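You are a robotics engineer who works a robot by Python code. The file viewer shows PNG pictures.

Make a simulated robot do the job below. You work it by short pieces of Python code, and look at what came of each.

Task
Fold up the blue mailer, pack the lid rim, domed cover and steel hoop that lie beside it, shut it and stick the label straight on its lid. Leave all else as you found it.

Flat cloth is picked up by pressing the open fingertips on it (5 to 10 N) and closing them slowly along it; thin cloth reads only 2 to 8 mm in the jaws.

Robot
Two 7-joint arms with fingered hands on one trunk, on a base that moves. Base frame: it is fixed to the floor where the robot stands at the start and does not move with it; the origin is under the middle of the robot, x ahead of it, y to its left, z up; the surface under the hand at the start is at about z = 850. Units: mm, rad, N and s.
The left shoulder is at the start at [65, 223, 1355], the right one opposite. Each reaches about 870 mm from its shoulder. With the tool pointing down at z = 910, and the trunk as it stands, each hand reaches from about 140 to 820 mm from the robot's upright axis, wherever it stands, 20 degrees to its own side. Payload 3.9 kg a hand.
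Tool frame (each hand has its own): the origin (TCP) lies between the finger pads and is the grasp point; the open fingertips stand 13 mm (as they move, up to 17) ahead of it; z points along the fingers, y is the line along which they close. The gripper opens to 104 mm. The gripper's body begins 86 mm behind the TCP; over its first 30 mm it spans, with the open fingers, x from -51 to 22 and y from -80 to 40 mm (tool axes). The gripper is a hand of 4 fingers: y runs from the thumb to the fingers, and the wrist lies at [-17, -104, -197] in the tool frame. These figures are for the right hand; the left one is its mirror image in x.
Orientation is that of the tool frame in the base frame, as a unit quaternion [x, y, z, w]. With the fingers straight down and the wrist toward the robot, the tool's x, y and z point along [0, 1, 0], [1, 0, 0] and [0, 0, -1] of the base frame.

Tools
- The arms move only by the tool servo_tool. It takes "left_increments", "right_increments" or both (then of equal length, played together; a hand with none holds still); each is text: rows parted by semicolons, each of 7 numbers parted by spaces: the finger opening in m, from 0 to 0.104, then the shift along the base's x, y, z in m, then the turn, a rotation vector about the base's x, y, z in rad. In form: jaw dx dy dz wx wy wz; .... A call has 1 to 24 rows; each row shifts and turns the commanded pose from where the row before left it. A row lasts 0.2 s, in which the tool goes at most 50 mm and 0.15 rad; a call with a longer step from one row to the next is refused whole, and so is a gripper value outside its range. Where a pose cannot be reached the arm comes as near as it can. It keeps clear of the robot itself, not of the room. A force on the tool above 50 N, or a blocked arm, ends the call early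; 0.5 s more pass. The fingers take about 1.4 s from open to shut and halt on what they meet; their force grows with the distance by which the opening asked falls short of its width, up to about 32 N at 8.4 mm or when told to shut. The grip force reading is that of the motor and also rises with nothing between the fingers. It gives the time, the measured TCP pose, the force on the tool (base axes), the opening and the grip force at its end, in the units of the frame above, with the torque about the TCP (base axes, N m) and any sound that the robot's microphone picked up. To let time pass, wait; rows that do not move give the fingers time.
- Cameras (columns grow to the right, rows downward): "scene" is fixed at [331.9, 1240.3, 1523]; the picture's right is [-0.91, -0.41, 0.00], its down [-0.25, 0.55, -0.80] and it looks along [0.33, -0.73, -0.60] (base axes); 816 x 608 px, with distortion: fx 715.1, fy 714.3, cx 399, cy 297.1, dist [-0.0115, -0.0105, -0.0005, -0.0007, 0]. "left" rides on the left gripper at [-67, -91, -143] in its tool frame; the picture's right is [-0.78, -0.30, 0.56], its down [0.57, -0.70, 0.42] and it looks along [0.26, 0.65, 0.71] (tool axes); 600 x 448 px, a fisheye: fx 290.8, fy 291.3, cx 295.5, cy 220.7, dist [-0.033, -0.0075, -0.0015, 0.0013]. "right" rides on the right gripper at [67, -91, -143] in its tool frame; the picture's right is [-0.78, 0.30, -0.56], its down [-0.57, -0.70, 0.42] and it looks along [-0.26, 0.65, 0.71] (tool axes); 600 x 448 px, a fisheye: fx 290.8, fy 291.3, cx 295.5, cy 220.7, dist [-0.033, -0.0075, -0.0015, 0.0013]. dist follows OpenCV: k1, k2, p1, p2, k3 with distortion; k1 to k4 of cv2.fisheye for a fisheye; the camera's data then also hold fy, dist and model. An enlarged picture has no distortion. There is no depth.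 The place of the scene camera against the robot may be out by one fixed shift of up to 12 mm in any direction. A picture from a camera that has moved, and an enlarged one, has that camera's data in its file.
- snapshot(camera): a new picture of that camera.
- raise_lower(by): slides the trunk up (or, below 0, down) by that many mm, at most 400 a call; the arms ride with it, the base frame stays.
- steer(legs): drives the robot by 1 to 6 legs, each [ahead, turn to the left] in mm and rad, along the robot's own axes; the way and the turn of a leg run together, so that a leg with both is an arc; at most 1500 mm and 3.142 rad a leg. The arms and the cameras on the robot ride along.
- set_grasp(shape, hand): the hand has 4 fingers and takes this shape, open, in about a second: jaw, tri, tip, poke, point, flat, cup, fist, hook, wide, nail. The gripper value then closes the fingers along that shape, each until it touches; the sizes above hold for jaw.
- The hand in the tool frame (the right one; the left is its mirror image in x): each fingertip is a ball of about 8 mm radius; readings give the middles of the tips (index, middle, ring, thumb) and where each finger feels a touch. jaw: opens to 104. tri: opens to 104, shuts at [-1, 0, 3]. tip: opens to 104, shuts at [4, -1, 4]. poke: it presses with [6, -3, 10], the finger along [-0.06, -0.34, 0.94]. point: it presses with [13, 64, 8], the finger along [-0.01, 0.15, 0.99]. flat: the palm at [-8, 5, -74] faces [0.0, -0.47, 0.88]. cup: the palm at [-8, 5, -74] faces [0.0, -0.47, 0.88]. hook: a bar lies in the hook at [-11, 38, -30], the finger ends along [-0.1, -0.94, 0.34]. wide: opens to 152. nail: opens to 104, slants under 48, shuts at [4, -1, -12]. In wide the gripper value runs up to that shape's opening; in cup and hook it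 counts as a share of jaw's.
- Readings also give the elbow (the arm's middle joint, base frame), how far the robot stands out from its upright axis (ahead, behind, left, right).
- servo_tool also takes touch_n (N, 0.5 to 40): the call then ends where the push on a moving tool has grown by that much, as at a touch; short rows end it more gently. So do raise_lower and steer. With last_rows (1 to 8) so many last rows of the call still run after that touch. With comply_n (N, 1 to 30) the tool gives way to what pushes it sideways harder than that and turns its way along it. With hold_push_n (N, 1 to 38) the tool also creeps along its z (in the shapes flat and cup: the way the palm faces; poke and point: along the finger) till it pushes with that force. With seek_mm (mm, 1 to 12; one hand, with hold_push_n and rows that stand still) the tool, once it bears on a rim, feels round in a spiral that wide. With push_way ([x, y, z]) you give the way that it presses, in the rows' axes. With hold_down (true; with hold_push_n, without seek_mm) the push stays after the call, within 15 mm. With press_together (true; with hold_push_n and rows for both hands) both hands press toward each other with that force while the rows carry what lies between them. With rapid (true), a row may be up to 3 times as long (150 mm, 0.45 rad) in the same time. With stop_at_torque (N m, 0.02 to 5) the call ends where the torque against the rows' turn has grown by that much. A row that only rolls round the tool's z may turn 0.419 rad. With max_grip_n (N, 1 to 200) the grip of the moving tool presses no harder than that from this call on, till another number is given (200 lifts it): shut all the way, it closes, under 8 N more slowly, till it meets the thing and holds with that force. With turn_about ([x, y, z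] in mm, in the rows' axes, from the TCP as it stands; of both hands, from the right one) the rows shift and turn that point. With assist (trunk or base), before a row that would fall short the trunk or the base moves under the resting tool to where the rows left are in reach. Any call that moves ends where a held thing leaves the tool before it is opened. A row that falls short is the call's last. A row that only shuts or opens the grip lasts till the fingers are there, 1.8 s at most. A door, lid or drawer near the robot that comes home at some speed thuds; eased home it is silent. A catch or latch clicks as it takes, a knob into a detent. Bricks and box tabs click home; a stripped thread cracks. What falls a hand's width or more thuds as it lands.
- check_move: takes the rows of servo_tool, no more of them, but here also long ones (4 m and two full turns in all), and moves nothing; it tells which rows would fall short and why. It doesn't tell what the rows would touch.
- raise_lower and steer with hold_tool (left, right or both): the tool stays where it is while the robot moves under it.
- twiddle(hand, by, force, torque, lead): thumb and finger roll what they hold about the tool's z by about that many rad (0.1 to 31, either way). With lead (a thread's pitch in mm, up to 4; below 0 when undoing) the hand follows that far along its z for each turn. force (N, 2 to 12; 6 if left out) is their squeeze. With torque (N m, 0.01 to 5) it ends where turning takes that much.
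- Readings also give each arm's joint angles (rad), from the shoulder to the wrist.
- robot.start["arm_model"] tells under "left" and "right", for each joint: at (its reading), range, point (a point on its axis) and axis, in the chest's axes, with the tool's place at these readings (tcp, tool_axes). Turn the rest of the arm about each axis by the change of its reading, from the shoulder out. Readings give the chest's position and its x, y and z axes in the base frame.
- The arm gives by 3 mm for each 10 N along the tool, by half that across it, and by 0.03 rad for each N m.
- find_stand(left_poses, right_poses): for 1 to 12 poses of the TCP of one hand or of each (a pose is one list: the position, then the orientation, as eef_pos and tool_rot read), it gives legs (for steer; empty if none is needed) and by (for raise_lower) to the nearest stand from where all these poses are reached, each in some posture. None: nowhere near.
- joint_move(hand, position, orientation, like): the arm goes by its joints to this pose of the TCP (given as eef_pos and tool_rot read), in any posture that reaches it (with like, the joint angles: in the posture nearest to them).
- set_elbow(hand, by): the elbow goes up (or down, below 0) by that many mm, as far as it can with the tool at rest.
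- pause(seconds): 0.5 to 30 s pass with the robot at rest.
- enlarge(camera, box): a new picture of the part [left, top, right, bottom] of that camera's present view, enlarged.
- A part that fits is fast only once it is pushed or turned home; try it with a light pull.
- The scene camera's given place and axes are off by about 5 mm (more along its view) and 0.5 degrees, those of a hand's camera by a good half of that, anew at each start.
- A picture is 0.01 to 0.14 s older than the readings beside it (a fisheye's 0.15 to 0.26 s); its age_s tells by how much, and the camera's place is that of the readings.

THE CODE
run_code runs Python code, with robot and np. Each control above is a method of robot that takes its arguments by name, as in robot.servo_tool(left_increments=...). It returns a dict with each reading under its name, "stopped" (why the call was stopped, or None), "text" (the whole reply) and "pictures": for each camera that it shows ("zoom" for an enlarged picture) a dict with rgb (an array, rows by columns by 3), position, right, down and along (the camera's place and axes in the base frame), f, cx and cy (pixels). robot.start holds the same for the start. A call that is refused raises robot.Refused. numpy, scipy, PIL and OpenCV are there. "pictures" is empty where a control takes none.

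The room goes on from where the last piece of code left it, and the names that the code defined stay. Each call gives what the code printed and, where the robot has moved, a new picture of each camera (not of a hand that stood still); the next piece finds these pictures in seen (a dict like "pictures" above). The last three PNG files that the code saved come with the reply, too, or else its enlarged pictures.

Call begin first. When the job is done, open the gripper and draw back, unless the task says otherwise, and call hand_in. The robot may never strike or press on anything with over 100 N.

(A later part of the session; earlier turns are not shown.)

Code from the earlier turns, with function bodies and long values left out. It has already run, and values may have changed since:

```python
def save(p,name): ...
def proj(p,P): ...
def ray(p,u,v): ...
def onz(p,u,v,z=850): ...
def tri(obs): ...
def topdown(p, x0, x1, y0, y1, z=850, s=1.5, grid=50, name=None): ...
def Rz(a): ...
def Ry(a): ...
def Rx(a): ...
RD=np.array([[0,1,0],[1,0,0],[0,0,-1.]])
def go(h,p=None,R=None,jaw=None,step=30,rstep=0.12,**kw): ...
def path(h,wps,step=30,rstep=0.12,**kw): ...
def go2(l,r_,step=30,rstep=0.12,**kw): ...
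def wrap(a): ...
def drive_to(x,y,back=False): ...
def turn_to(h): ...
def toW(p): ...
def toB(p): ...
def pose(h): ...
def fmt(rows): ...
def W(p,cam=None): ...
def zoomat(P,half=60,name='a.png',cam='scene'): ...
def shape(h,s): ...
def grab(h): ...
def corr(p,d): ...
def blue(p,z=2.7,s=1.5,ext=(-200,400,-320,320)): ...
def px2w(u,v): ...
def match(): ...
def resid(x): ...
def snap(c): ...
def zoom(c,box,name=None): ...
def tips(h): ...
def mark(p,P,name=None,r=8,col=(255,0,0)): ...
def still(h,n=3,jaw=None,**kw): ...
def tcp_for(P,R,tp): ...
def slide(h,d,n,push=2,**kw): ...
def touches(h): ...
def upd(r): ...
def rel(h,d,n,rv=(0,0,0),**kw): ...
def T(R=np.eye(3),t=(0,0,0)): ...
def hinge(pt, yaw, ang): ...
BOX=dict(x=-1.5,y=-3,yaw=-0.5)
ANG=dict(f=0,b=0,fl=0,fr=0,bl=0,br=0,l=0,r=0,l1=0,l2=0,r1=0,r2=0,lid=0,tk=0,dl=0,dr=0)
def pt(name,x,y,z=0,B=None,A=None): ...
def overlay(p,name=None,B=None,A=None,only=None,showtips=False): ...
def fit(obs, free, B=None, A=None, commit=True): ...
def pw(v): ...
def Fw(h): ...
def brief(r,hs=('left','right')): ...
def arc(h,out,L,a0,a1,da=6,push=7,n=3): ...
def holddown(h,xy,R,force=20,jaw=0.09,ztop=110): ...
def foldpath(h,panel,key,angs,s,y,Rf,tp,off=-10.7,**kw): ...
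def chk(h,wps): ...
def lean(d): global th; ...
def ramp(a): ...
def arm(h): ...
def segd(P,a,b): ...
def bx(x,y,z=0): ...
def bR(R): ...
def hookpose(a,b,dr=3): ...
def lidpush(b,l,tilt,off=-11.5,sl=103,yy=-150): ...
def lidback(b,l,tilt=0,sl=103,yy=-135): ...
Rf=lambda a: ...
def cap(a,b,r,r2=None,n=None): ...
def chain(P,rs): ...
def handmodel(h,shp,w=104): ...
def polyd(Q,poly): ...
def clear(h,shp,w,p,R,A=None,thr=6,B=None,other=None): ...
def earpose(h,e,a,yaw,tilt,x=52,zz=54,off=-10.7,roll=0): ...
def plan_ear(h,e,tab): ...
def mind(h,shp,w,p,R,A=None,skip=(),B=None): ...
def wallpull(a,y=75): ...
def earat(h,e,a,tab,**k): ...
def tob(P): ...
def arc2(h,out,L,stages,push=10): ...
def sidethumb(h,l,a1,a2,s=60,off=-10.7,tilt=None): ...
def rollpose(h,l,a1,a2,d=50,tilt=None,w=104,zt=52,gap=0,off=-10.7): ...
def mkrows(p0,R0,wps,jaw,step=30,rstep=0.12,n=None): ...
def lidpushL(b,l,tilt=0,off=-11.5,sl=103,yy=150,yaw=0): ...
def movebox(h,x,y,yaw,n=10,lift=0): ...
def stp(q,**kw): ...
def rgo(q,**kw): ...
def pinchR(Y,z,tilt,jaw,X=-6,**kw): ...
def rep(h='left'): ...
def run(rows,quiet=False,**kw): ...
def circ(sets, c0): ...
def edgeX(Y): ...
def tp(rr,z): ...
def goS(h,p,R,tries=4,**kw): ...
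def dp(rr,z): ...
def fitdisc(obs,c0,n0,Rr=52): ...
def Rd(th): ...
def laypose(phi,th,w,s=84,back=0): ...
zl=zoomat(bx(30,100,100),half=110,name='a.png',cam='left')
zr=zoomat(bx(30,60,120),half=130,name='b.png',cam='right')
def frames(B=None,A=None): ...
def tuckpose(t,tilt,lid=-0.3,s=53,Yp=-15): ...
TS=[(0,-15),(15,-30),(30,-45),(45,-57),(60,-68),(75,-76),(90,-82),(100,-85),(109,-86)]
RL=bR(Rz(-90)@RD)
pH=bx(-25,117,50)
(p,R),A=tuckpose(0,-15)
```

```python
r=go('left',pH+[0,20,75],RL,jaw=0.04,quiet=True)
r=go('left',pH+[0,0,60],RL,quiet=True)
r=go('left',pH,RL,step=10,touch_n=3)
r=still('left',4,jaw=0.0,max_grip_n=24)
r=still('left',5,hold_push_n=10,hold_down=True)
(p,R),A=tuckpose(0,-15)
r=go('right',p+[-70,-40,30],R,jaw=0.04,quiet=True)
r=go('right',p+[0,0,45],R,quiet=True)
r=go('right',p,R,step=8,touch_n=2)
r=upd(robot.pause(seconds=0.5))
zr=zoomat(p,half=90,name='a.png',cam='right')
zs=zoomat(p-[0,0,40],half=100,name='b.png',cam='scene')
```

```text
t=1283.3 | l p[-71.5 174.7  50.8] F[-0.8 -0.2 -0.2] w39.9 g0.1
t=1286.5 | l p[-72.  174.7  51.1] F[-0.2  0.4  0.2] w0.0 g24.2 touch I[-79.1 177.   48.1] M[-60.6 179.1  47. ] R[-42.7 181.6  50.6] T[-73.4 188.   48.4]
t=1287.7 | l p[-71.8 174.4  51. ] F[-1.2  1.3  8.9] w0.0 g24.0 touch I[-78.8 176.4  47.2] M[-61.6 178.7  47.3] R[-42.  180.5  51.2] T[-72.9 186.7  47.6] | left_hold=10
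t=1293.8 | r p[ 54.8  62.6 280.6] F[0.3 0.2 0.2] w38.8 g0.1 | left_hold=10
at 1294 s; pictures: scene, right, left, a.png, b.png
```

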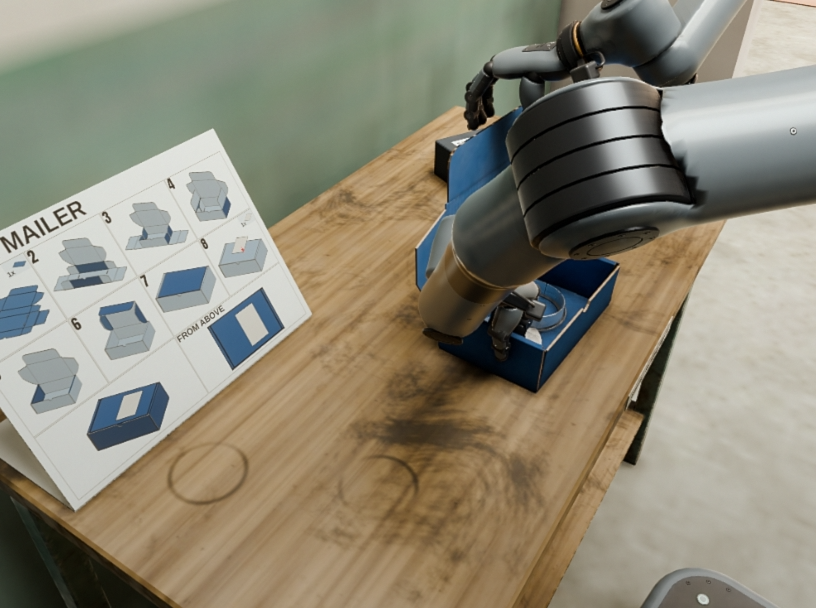

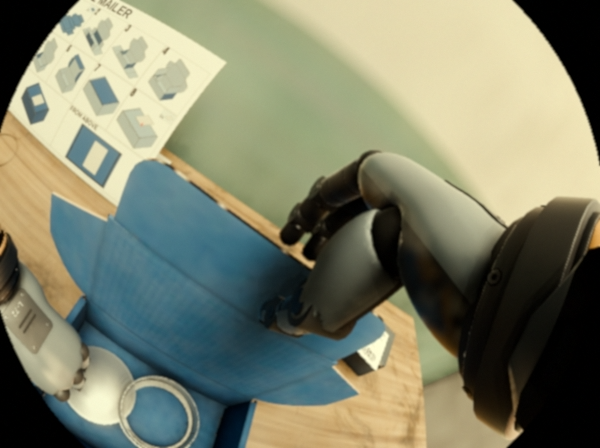

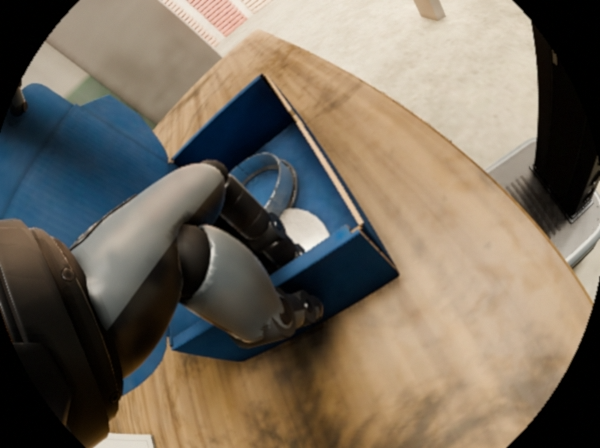

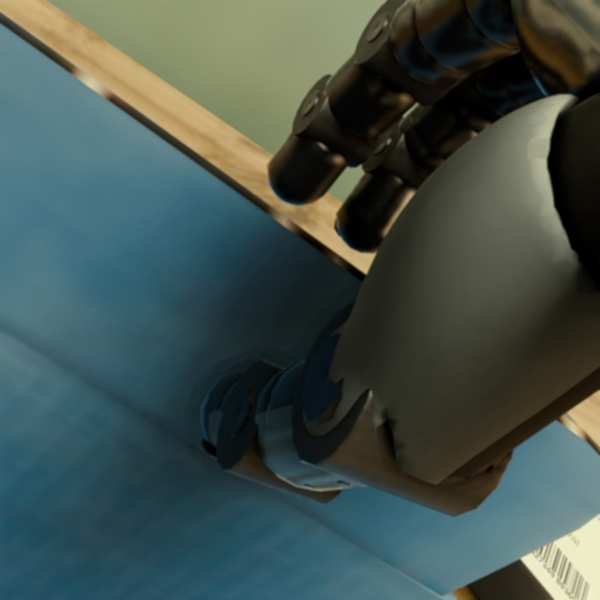

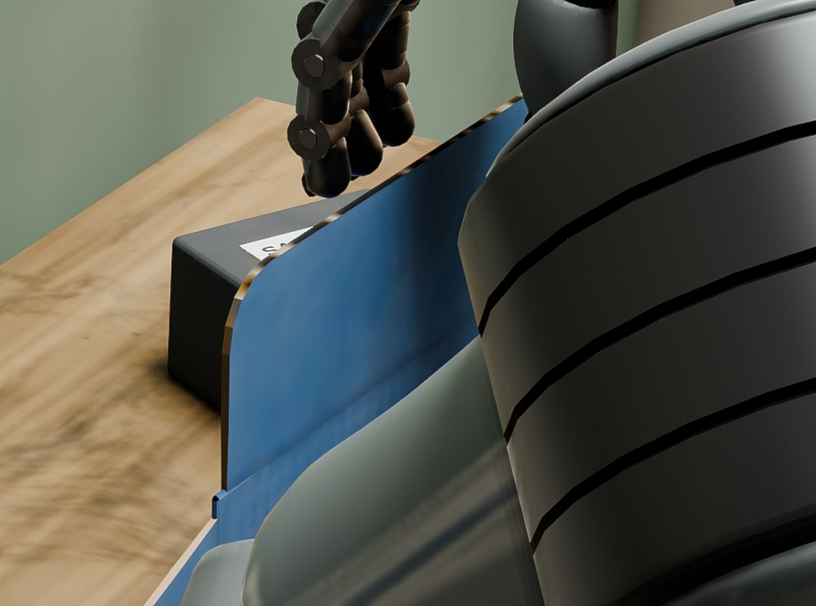

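```python
dY=bR(np.eye(3))@np.array([0,7.,0]); BOX['x']+=dY[0]; BOX['y']+=dY[1]
_tp=tuckpose
def tuckpose(t,tilt,lid=-0.3,s=53,Yp=-22): return _tp(t,tilt,lid,s,Yp)
r=still('right',4,jaw=0.0,max_grip_n=18); print([tob(t) for t in touches('right') if t is not None],r['right_fingertips'])
for t,tl in TS[1:5]:
    (p,R),A=tuckpose(t,tl); r=go('right',p,R,step=5,rstep=0.06)
    if r['stopped'] or np.linalg.norm(Fw('right'))>10: break
r=upd(robot.pause(seconds=0.5)); brief(r)
zr=zoomat(p,half=150,name=None,cam='right'); overlay(zr,'a.png',A=A,only=['lid','tk','dl','dr','b'])
zl=zoomat(p-[0,0,40],half=130,name=None,cam='left'); overlay(zl,'b.png',A=A,only=['lid','tk','dl','dr','b'])
```

```text
t=1297.2 | r p[ 55.1  62.1 280.2] F[-0.3  0.2 -0. ] w0.1 g18.1 touch I[ 56.3  69.3 278.2] M[ 57.3  51.7 279.6] R[ 59.3  32.  281.6] T[ 53.   62.2 275.8] | left_hold=10
[array([ 90.2,  -9.7, 278.2]), array([ 89.3, -27.3, 279.6]), array([ 88.9, -47.1, 281.6]), array([ 86.1, -16.4, 275.8])] [[6.9, 6.3, 3.5], [-10.8, 5.6, 3.0], [-29.6, 6.3, 1.0], [-0.9, -8.2, 2.9]]
t=1298.7 | r p[ 35.8  59.6 280.5] F[-0.5  1.5  0.6] w0.1 g17.9 touch I[ 36.7  66.8 278.9] M[ 38.8  49.  280.1] R[ 39.8  29.2 282.3] T[ 34.2  59.7 274.1] | left_hold=10
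t=1300.2 | r p[ 22.   57.6 277. ] F[-1.2  0.5  2.6] w0.2 g17.9 touch I[ 19.5  66.6 292.3] M[ 24.4  46.  278.1] R[ 26.   27.3 280.7] T[ 23.   57.7 270.8] | left_hold=10
t=1301.5 | r p[ 11.4  58.  269.8] F[-0.6 -0.6  7.2] w0.1 g18.1 touch I[ 12.9  65.4 271.2] M[ 15.4  47.3 270.7] R[ 15.2  28.  273. ] T[ 14.9  58.2 265.9] | left_hold=10
t=1302.8 | r p[  4.1  55.5 256.6] F[-1.5  1.5  6.2] w1.1 g17.8 touch I[  5.5  63.3 257.2] M[  8.5  44.8 256.7] R[  7.2  25.7 258.5] T[  5.9  56.  253.5] | left_hold=10
t=1303.3 | l p[-72.2 174.6  50.3] F[0.7 0.5 9.4] w0.8 g24.2 touch I[-79.5 177.   46.8] M[-61.1 178.9  47.6] R[-42.2 181.4  49.7] T[-73.8 188.1  48.2] | r p[  3.6  55.5 256.1] F[-1.3  1.8  5.9] w1.0 g17.6 touch I[  5.8  62.7 256.1] M[  6.8  45.6 255.9] R[  7.5  25.8 258.7] T[  6.3  56.  253.2] | left_hold=10
at 1303 s; pictures: scene, right, a.png, b.png
```

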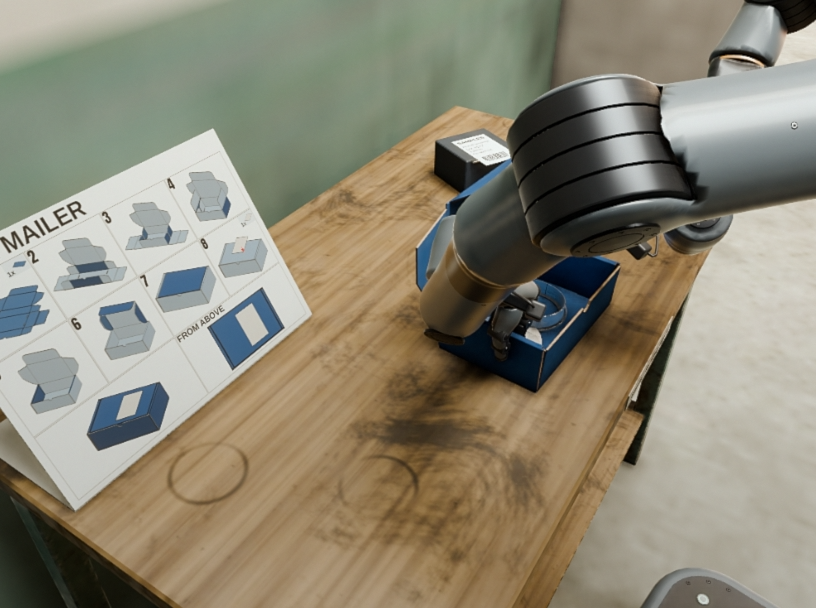

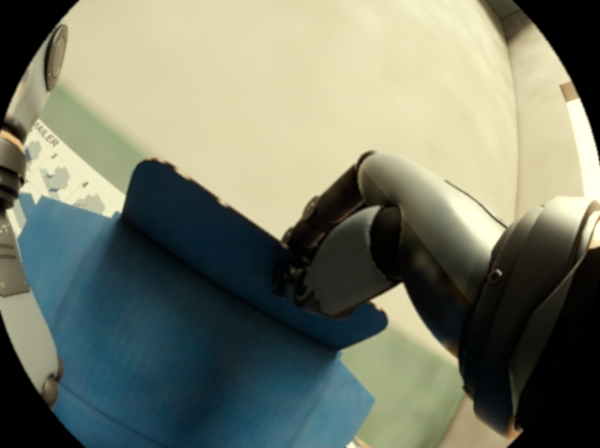

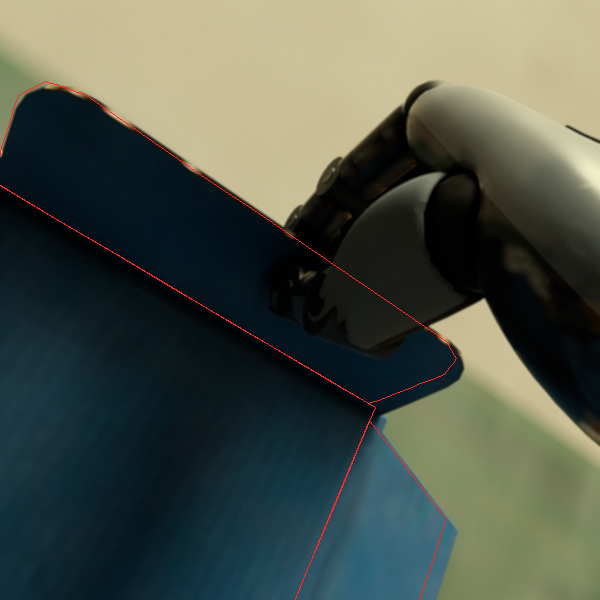

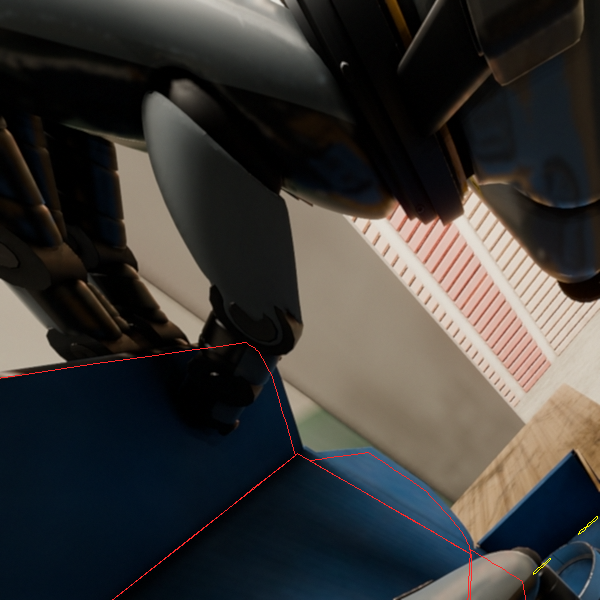

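```python
for t,tl in TS[5:]:
    (p,R),A=tuckpose(t,tl); r=go('right',p,R,step=5,rstep=0.06)
    if r['stopped'] or np.linalg.norm(Fw('right'))>13: break
r=upd(robot.pause(seconds=0.5)); brief(r)
zr=zoomat(p,half=150,name=None,cam='right'); overlay(zr,'a.png',A=A,only=['lid','tk','dl','dr','b'])
zl=zoomat(p-[0,0,20],half=130,name=None,cam='left'); overlay(zl,'b.png',A=A,only=['lid','tk','dl','dr','b'])
```

```text
t=1304.5 | r p[ -4.2  54.5 241.3] F[-1.7  2.6  5.9] w0.4 g18.1 touch I[ -1.3  61.6 240.8] M[  0.2  43.2 241.9] R[ -1.5  24.5 242.2] T[ -2.7  54.5 239.4] | left_hold=10
t=1305.6 | r p[ -7.7  54.5 228.7] F[-1.1  2.6  5.9] w0.3 g18.4 touch I[ -5.1  61.6 229.4] M[ -2.1  43.5 229. ] R[ -4.3  25.  229.1] T[ -6.8  54.9 225.9] | left_hold=10
t=1306.2 | r p[ -5.3  55.  217.4] F[-1.4  0.7  4.2] w0.3 g18.5 touch I[ -1.1  63.2 218. ] M[  1.5  44.7 218. ] R[ -1.2  24.9 217.2] T[ -4.2  55.  215.1] | left_hold=10
t=1306.9 | r p[ -4.   56.3 212.5] F[-0.9  1.3  7.3] w0.0 g17.9 touch I[ -0.2  63.4 213.7] M[  3.9  45.1 214.3] R[  0.7  26.  212.4] T[ -4.4  55.7 209.4] | left_hold=10
t=1307.4 | l p[-72.2 174.6  50.2] F[1.2 0.2 9.9] w0.8 g24.2 touch I[-79.5 176.5  47. ] M[-61.7 178.6  47.1] R[-42.6 180.2  49.6] T[-74.2 187.4  48.5] | r p[ -4.   56.3 212.4] F[-1.   0.5  6.9] w0.0 g18.0 touch I[  0.6  64.  212.7] M[  5.1  44.9 213.5] R[  0.7  26.1 212.3] T[ -5.   56.3 208.3] | left_hold=10
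at 1307 s; pictures: scene, right, a.png, b.png
```

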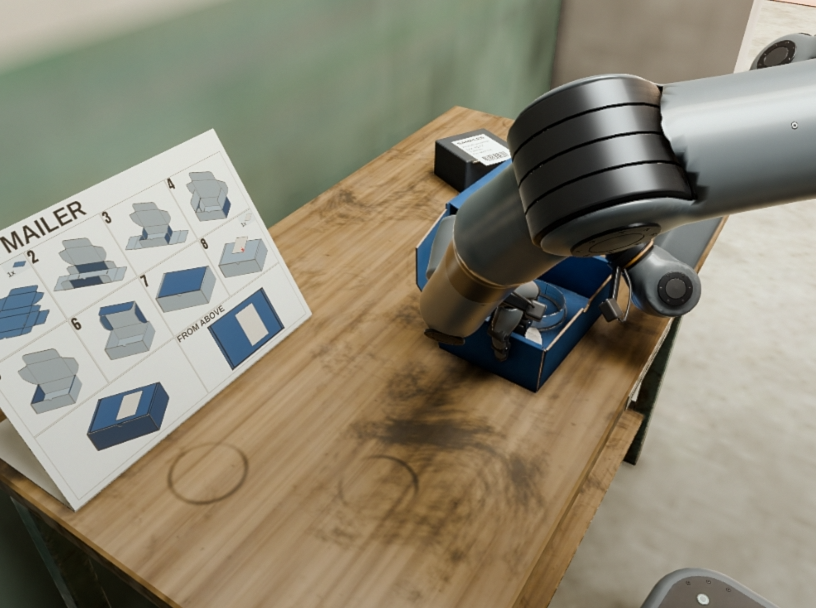

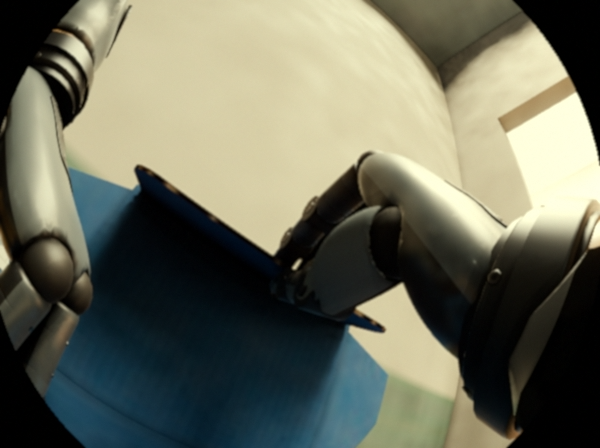

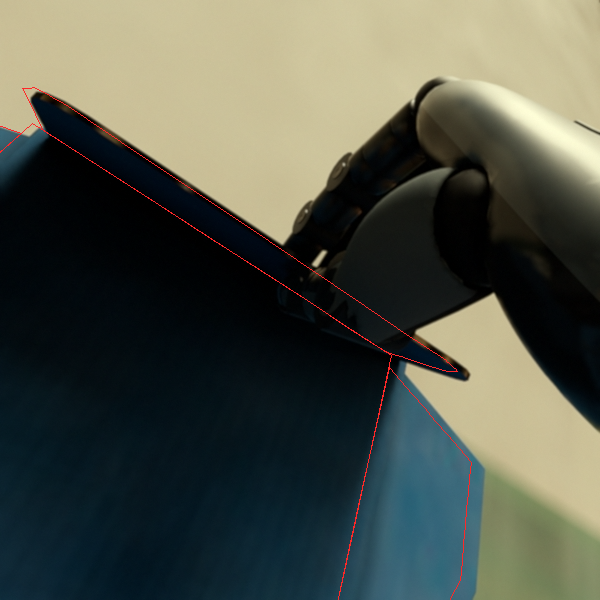

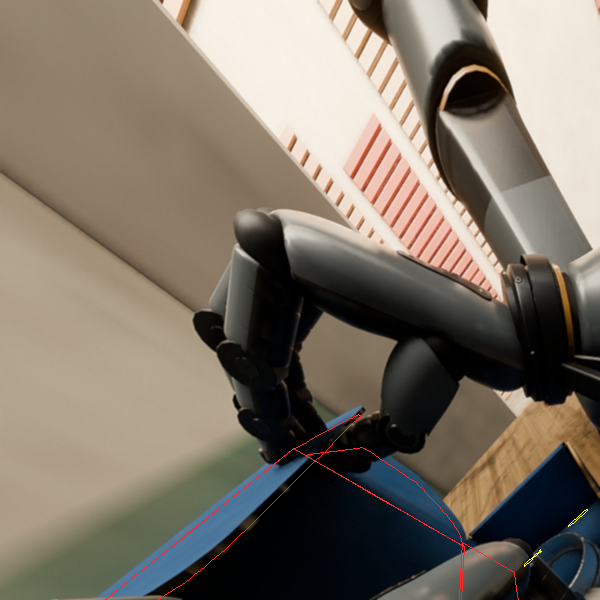

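```python
for t,tl in [(95,-83),(80,-78),(68,-72)]:
    (p,R),A=tuckpose(t,tl); r=go('right',p,R,step=6,rstep=0.06)
    if r['stopped']: break
r=still('right',4,jaw=0.03)
r=goS('right',p-R@np.array([0,0,50.]),R,step=12)
r=go('right',bx(-90,-220,200),bR(Rz(45)@Ry(-35)@RD))
r=upd(robot.pause(seconds=0.7))
ANG['tk']=68
zr=zoomat(bx(60,-90,170),half=130,name='a.png',cam='right'); overlay(zr,'b.png')
zs=zoomat(bx(40,-100,170),half=120,name=None,cam='scene'); overlay(zs,'c.png')
```

```text
t=1308.1 | r p[ -6.5  54.5 222.4] F[-1.5  3.   3.1] w0.0 g18.3 touch I[ -2.4  62.3 222.6] M[  0.   44.2 222.8] R[ -2.   24.8 222.2] T[ -5.5  54.7 219.1] | left_hold=10
t=1309.0 | r p[ -5.   54.5 236.8] F[-0.9  4.   1.5] w0.0 g17.9 touch I[ -1.9  61.4 236.5] M[ -1.   43.7 235.6] R[ -1.7  25.4 237.4] T[ -3.3  55.2 233.1] | left_hold=10
t=1310.1 | r p[ -1.7  54.6 249.3] F[-0.7  2.2 -0.2] w0.0 g18.1 touch I[  0.7  61.7 248.4] M[  2.4  43.5 248.3] R[  0.3  25.3 249.6] T[  1.1  55.1 246. ] | left_hold=10
t=1313.0 | r p[ -1.3  53.8 247.1] F[-0.1  0.5 -0.2] w29.9 g0.0 | left_hold=10
t=1314.4 | r p[-47.6  50.3 264.9] F[-0.  -0.6 -0.4] w29.9 g0.0 | left_hold=10
t=1318.2 | r p[-100.1 -160.4  199.2] F[-0.6  0.1 -0.5] w30.0 g0.1 | left_hold=10
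at 1319 s; pictures: scene, right, a.png, b.png, c.png
```

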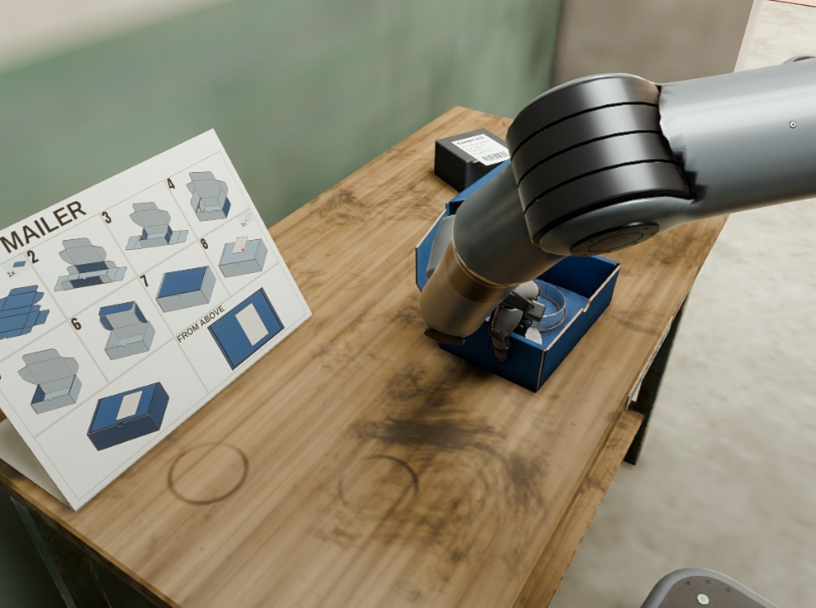

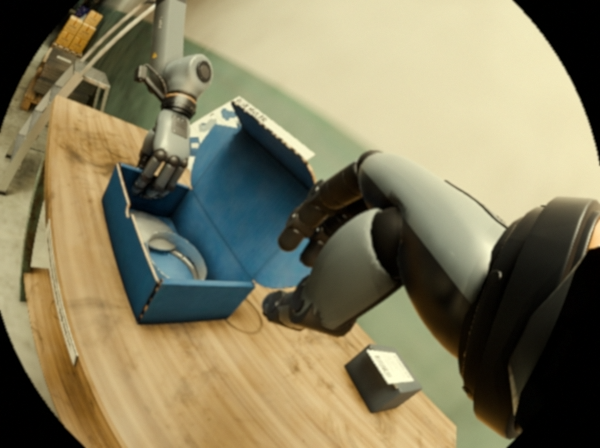

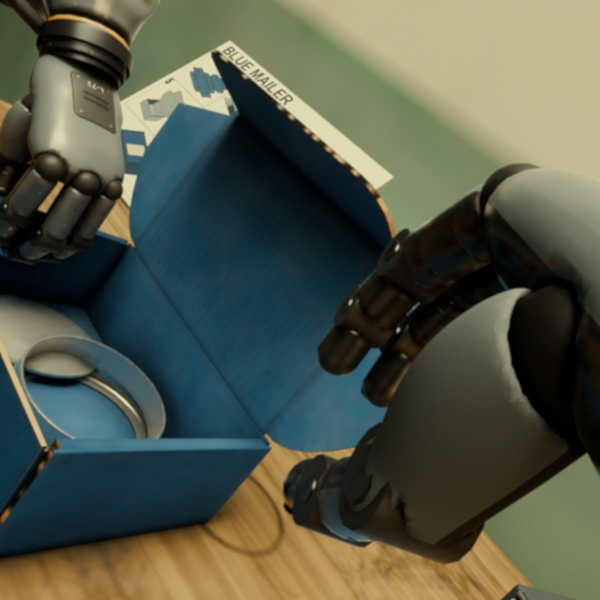

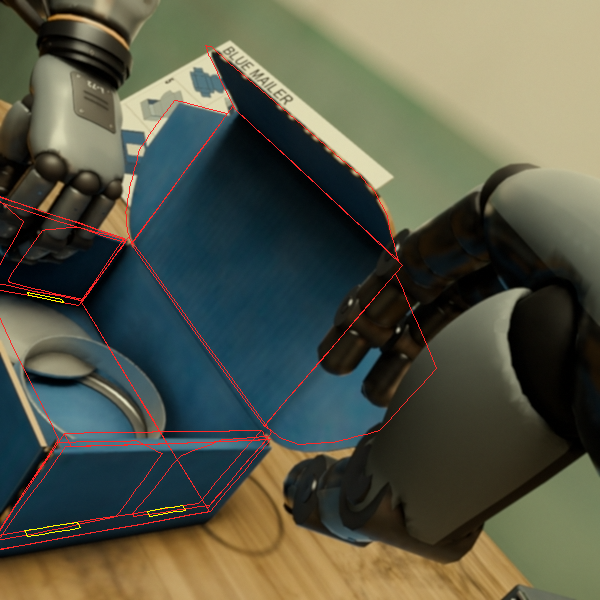

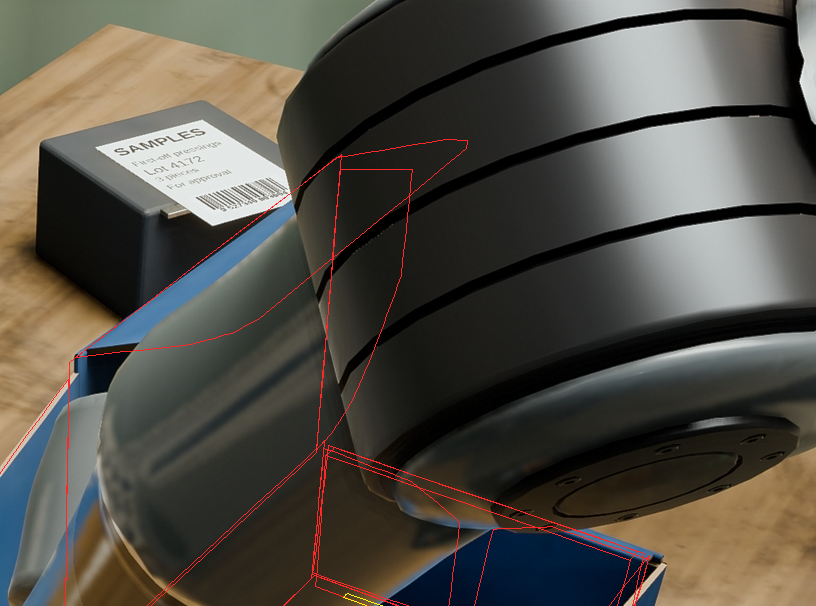

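```python
dY=bR(np.eye(3))@np.array([0,-3.,0]); BOX['x']+=dY[0]; BOX['y']+=dY[1]
PTr=np.array([12.8,64,0.]); PTl=np.array([-12.8,64,0.])
def flappose(h,a,lid=-0.3,x=52,y=68,yaw=72,tilt=-32,off=-11.2,dy=3):
    sg=1 if h=='right' else -1; k='d'+h[0]; A={'lid':lid,k:a}
    R=bR(Rz(sg*yaw)@Ry(tilt)@RD); P=pt(k,x,sg*y,off,A=A)+bR(np.eye(3))@np.array([0,-sg*dy,0])
    return (tcp_for(P,R,PTr if sg>0 else PTl),R),A
FS=[(-22,0),(0,0),(15,3),(30,5),(45,5),(60,4),(75,2),(90,0),(100,-2),(108,-3)]
for a,l in FS:
    (p,R),A=flappose('right',a,l); A2=dict(A,dr=max(a,4)); print(a,tob(p),clear('right','point',104,p,R,A2,thr=8))
(p,R),A=flappose('right',-22,0)
pre=p+bR(np.eye(3))@np.array([-5,-70,20])
print(pre+R@np.array([-17,-104,-197.]),p+R@np.array([-17,-104,-197.]))
chk('right',[(pre,R)]+[flappose('right',a,l)[0] for a,l in FS])
```

```text
-22 [ 105.  -211.6  110.5] 
0 [  86.3 -219.6  110.9] I-dr 0
15 [  68.9 -220.7  111.2] I-dr 0
30 [  52.9 -218.2  110.1] I-dr 2
45 [  40.4 -212.3  109.4] I-dr 3
60 [  31.  -203.3  109.5] I-dr 4
75 [  25.4 -191.9  110.8] I-dr 4
90 [  23.1 -178.8  112.6] I-dr 4
100 [  24.4 -169.6  114.4] I-dr 4
108 [  25.9 -162.2  115.2] I-dr 4
[  75.6 -394.9  242.4] [  72.6 -324.7  222.4]
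every row is in reach
right fingertips at the last pose, as now bent (base frame): [[509.0, 254.0, 975.0], [525.0, 243.0, 976.0], [543.0, 233.0, 979.0], [497.0, 214.0, 951.0]]
at 1319 s; pictures: scene
```

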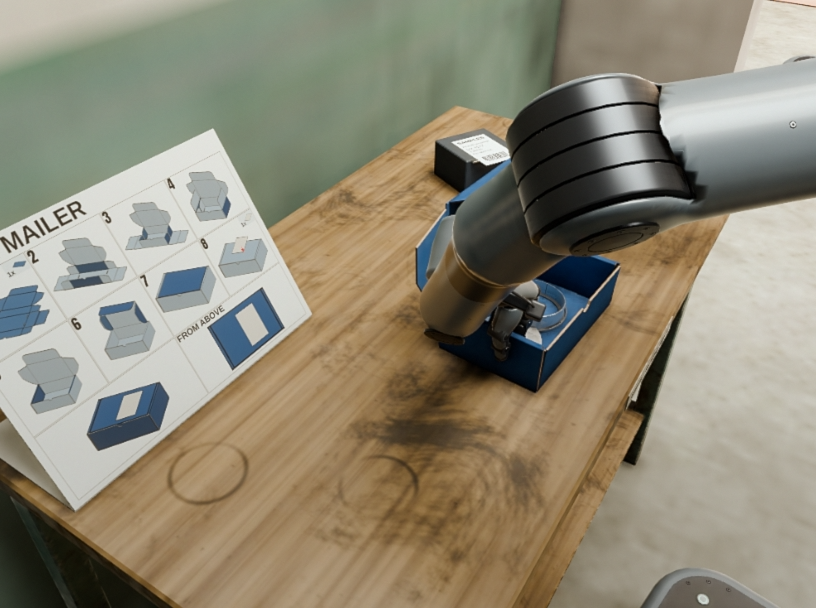

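```python
shape('right','point')
r=go('right',pre+bR(np.eye(3))@np.array([-90,-10,30]),R,quiet=True)
r=go('right',pre,R,quiet=True)
ok=not r['stopped']
for a,l in FS[:6]:
    if not ok: break
    (p,R),A=flappose('right',a,l); r=go('right',p,R,step=6)
    if r['stopped'] or np.linalg.norm(Fw('right'))>8: ok=False
r=upd(robot.pause(seconds=0.5)); brief(r,('right',))
zr=zoomat(bx(50,-130,150),half=130,name=None,cam='right'); overlay(zr,'a.png',A=A,only=['lid','tk','dr','b'])
zl=zoomat(bx(50,-130,150),half=70,name=None,cam='left'); overlay(zl,'b.png',A=A,only=['lid','tk','dr','b'])
```

```text
right point [[12.6, 63.7, -0.9], [-11.5, -7.5, -54.0], [-30.3, -11.2, -55.5], [21.4, 32.5, -26.0]] 0.0 None
t=1326.7 | r p[  94.  -129.8  109.6] F[ 0.3 -0.1  0.1] w96.1 g0.0 | left_hold=10
t=1327.9 | r p[  77.3 -144.1  109.5] F[-0.6 -0.4  0.2] w96.1 g0.0 | left_hold=10
t=1329.3 | r p[  58.8 -145.5  111.3] F[ 0.3  1.3 -0.3] w96.1 g0.1 touch I[  46.5 -100.2  158. ] | left_hold=10
t=1330.3 | r p[  44.  -144.7  111. ] F[ 1.4 -0.1 -0.4] w0.0 g0.2 touch I[  30.9 -100.1  155.6] | left_hold=10
t=1331.3 | r p[  30.1 -141.7  110.5] F[ 1.5 -2.2 -0.2] w96.0 g0.1 touch I[ 22.  -85.3 142.7] | left_hold=10
t=1332.4 | r p[  19.7 -131.2  109. ] F[ 3.2 -2.8  0.3] w0.2 g0.1 touch I[ 15.  -66.8 140.7] | left_hold=10
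t=1332.9 | r p[  19.7 -130.9  108.7] F[ 2.4 -2.8 -0.4] w96.0 g0.0 touch I[ 14.3 -66.  139.6] | left_hold=10
at 1333 s; pictures: scene, right, a.png, b.png
```

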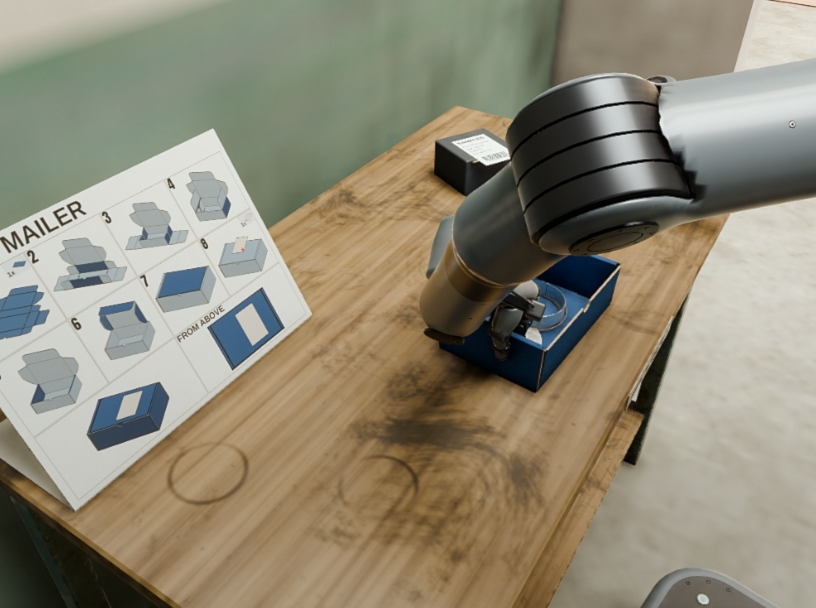

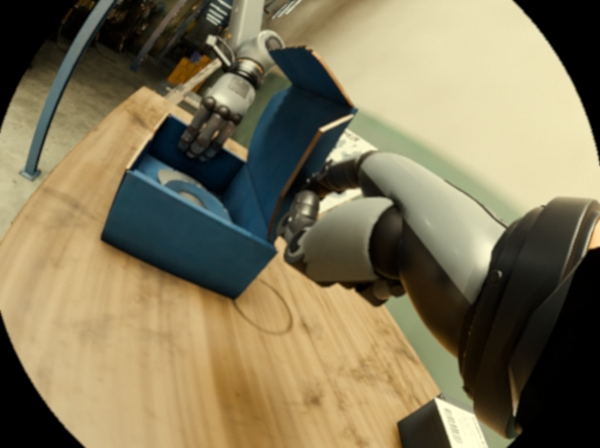

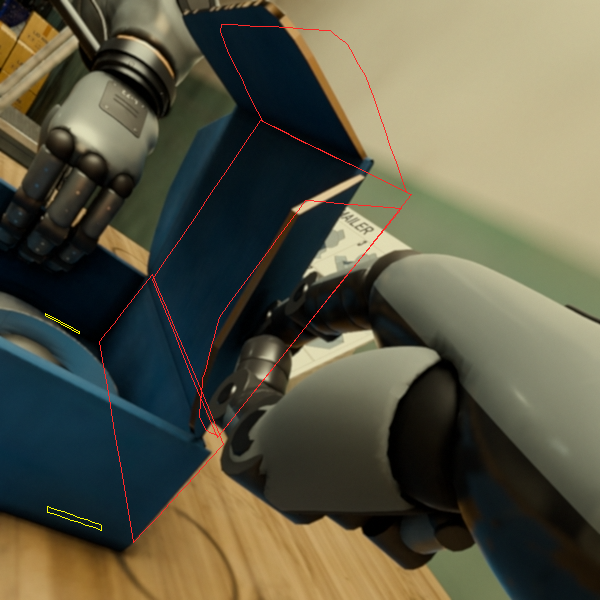

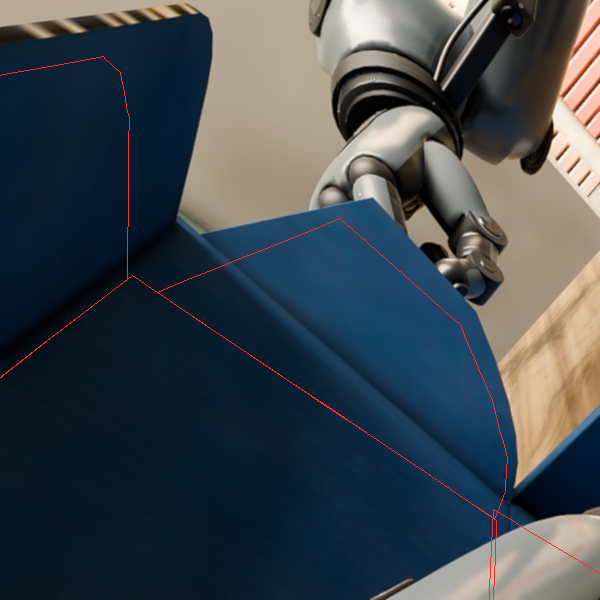

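```python
for a,l in [(72,8),(85,6),(97,4),(108,2)]:
    (p,R),A=flappose('right',a,l); r=go('right',p,R,step=6)
    if r['stopped'] or np.linalg.norm(Fw('right'))>9: break
r=upd(robot.pause(seconds=0.5)); brief(r,('right',))
zr=zoomat(bx(50,-100,150),half=130,name=None,cam='right'); overlay(zr,'a.png',A=A,only=['lid','tk','dr','b'])
zl=zoomat(bx(50,-100,150),half=70,name=None,cam='left'); overlay(zl,'b.png',A=A,only=['lid','tk','dr','b'])
```

```text
t=1334.0 | r p[   8.1 -126.4  105.7] F[ 2.2 -1.8  0.1] w0.0 g0.0 touch I[  3.  -62.7 137.5] | left_hold=10
t=1335.1 | r p[   4.1 -114.1  106.6] F[ 2.4 -2.5  0.8] w0.0 g0.1 touch I[ -0.6 -49.6 138.4] | left_hold=10
t=1336.0 | r p[   2.9 -104.8  106.8] F[ 0.8 -2.2 -0.4] w0.0 g0.0 touch I[ -2.8 -41.3 137.7] | left_hold=10
t=1337.0 | r p[  4.2 -91.8 113.4] F[ 0.2 -2.   0. ] w96.2 g0.1 touch I[  7.7 -28.4 145.6] | left_hold=10
t=1337.5 | r p[  4.7 -93.8 112.9] F[ 0.5 -2.6  0.1] w96.2 g0.1 touch I[  8.4 -31.  144.9] | left_hold=10
at 1337 s; pictures: scene, right, a.png, b.png
```

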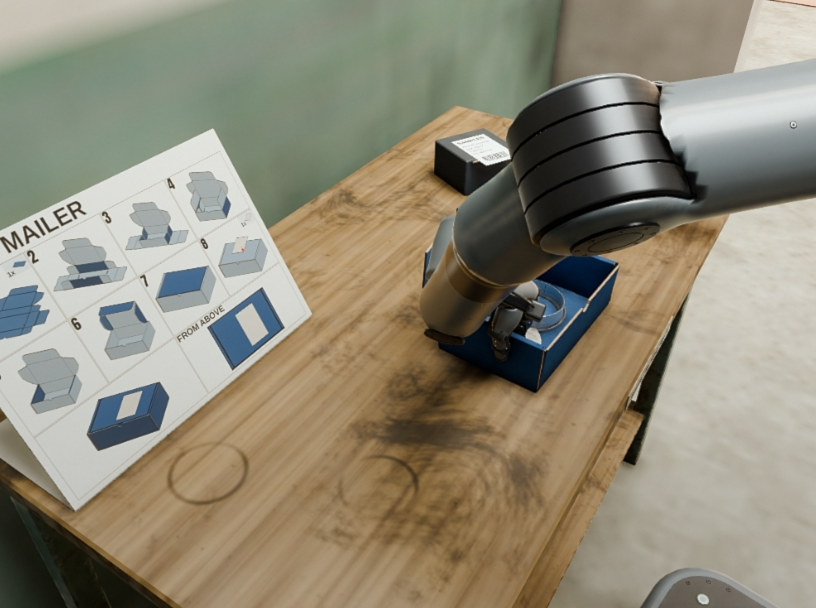

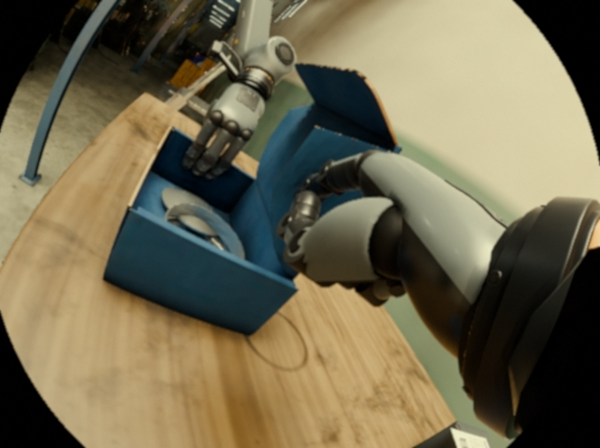

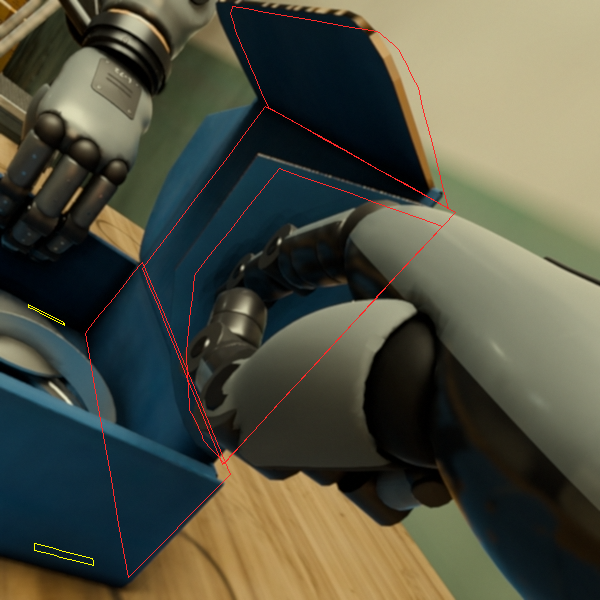

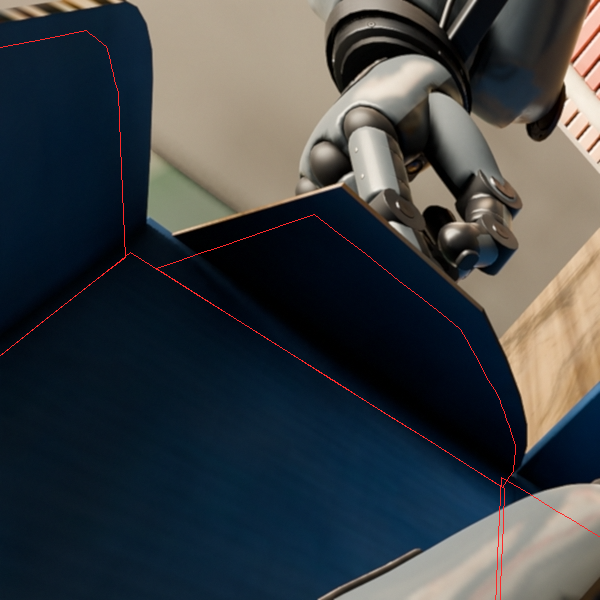

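```python
r=path('right',[(*flappose('right',a,l)[0],None) for a,l in [(95,4),(80,4),(62,4),(48,4)]],step=8)
r=go('right',pose('right')[0]+bR(np.eye(3))@np.array([-30,-40,20]),R,quiet=True)
r=go('right',bx(-130,-190,170),bR(Rz(30)@Ry(-10)@RD),quiet=True)
shape('right','jaw')
r=still('left',4,jaw=0.04)
r=goS('left',pose('left')[0]+[0,0,65],RL,quiet=True)
r=go('left',bx(-110,230,170),bR(Rz(-45)@Ry(-25)@RD),quiet=True)
r=still('right',4,jaw=0.03,quiet=True)
r=upd(robot.pause(seconds=0.7))
zr=zoomat(bx(10,-80,110),half=150,name='a.png',cam='right')
zl=zoomat(bx(10,70,110),half=150,name='b.png',cam='left')
zs=zoomat(bx(20,0,110),half=170,name='c.png',cam='scene')
```

```text
t=1339.6 | r p[  27.  -136.8  109.6] F[ 0.5 -0.  -0.7] w0.0 g0.1 | left_hold=10
right jaw [[11.9, 58.9, 3.0], [-11.0, 52.1, 5.1], [-34.3, 51.6, 2.1], [1.3, -55.1, 3.7]] 91.7 None
t=1345.3 | l p[-72.8 174.5  43.1] F[-0.1 -0.1  2.1] w40.6 g0.1
at 1352 s; pictures: scene, right, left, a.png, b.png, c.png
```

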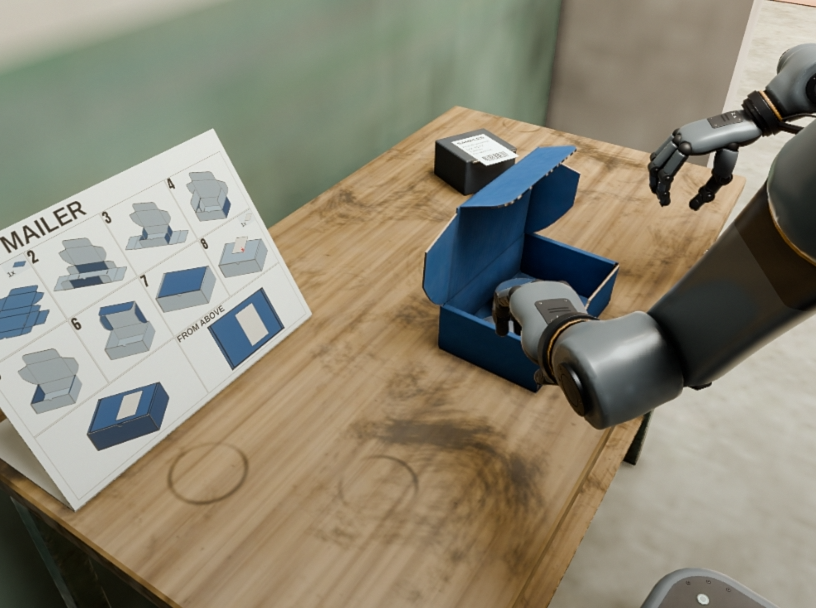

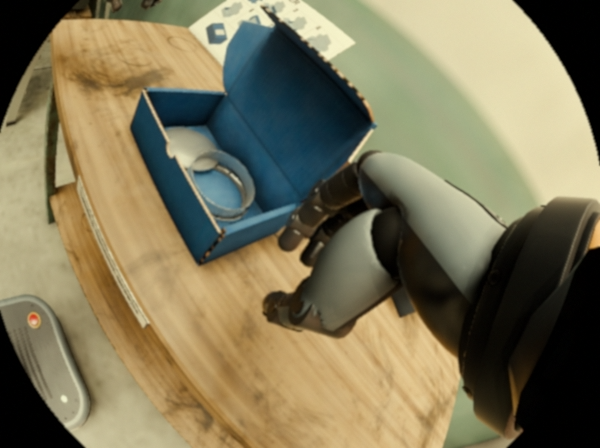

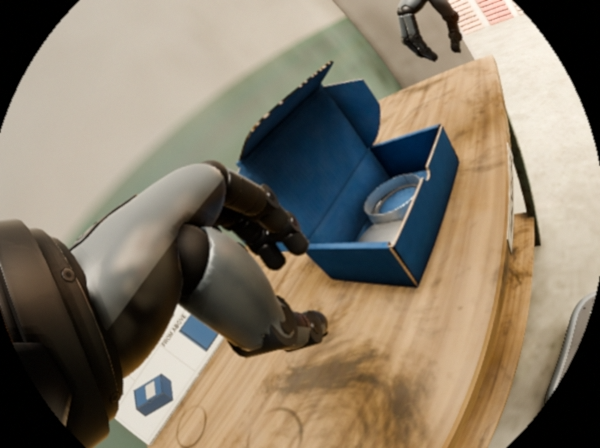

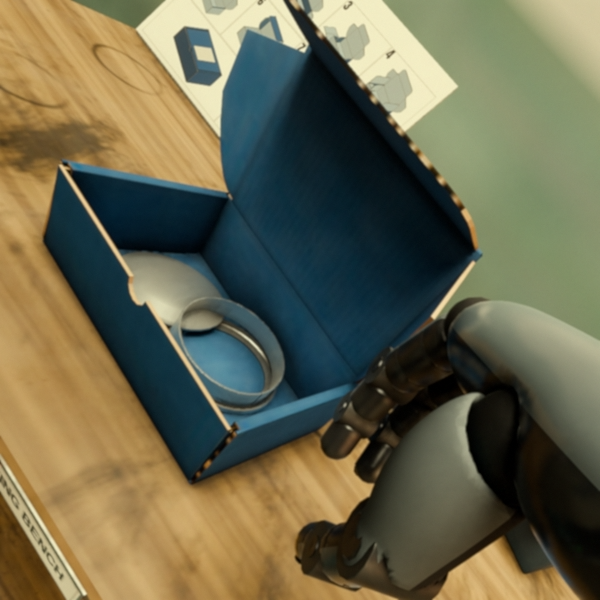

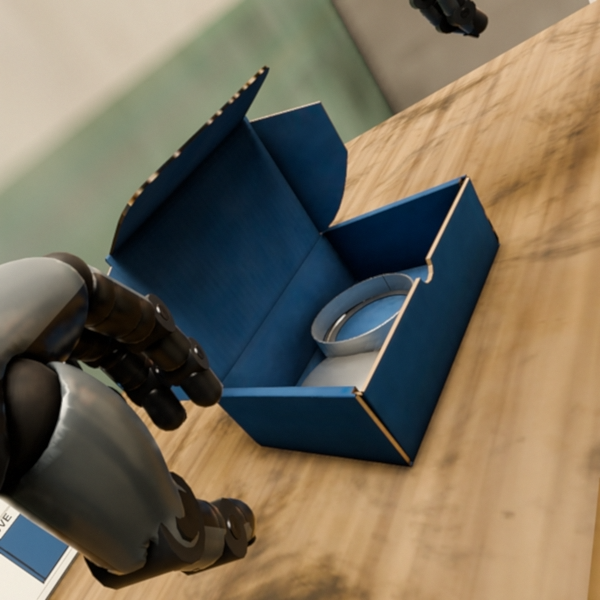

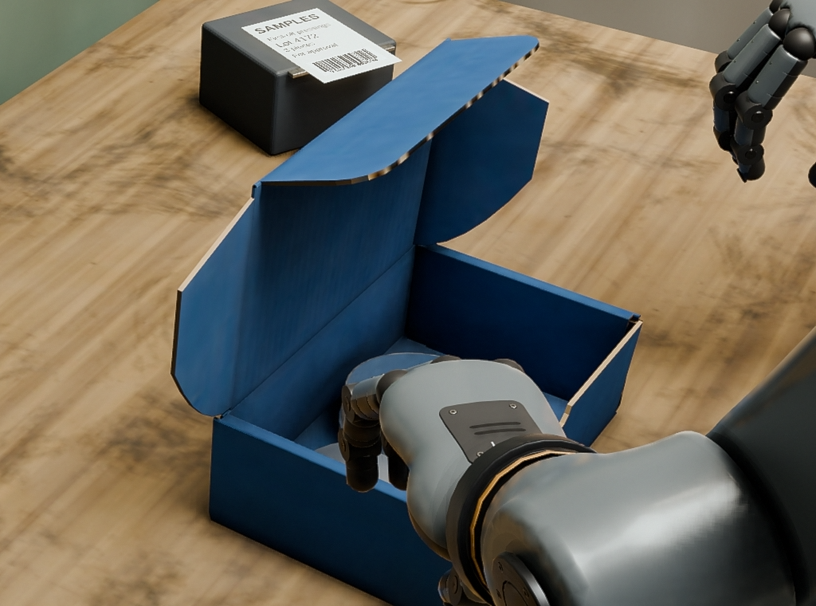

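```python
for n,p,q in (('r FL',zr,(43,240)),('r FR',zr,(193,483)),('l FL',zl,(411,466)),('l FR',zl,(499,244)),('l BL',zl,(261,444)),('s BL',zs,(209,518)),('s FR',zs,(618,410))): print(n,tob(onz(p,*q,0.3)))
for n,o in (('dr tip',[(zs,548,102),(zl,320,101)]),('dl tip',[(zs,180,290),(zr,246,30)]),('tuck crease L',[(zs,260,184),(zr,311,50),(zl,111,253)]),('tuck crease R',[(zr,476,247),(zl,246,117)]),('front top R',[(zs,641,320),(zl,468,177),(zr,230,428)]),('front top L',[(zl,361,392),(zr,60,166)]),('hinge L',[(zs,226,413),(zr,231,198)])):
    X,e=tri(o); print(n,tob(X),np.round(e,1))
```

```text
r FL [-77.1 123.5   0.3]
r FR [ -79.9 -119.2    0.3]
l FL [-77.9 122.6   0.3]
l FR [ -80.7 -117.7    0.3]
l BL [ 76.8 118.9   0.3]
s BL [ 77.  119.3   0.3]
s FR [ -81.5 -122.3    0.3]
dr tip [   2.9 -132.6  191.1] [0. 0.]
dl tip [ 67.3 173.7 194.6] [0.9 0.9]
tuck crease L [ 64.7 102.8 224.5] [0.7 0.6 1. ]
tuck crease R [  58.8 -105.1  224.6] [1.9 1.9]
front top R [ -84.8 -115.    75.4] [0.6 0.7 0.2]
front top L [-80.9 119.2  74.4] [0.2 0.2]
hinge L [ 73.9 111.7  76.7] [0.8 0.8]
at 1352 s; pictures: none, as the robot has not moved
```

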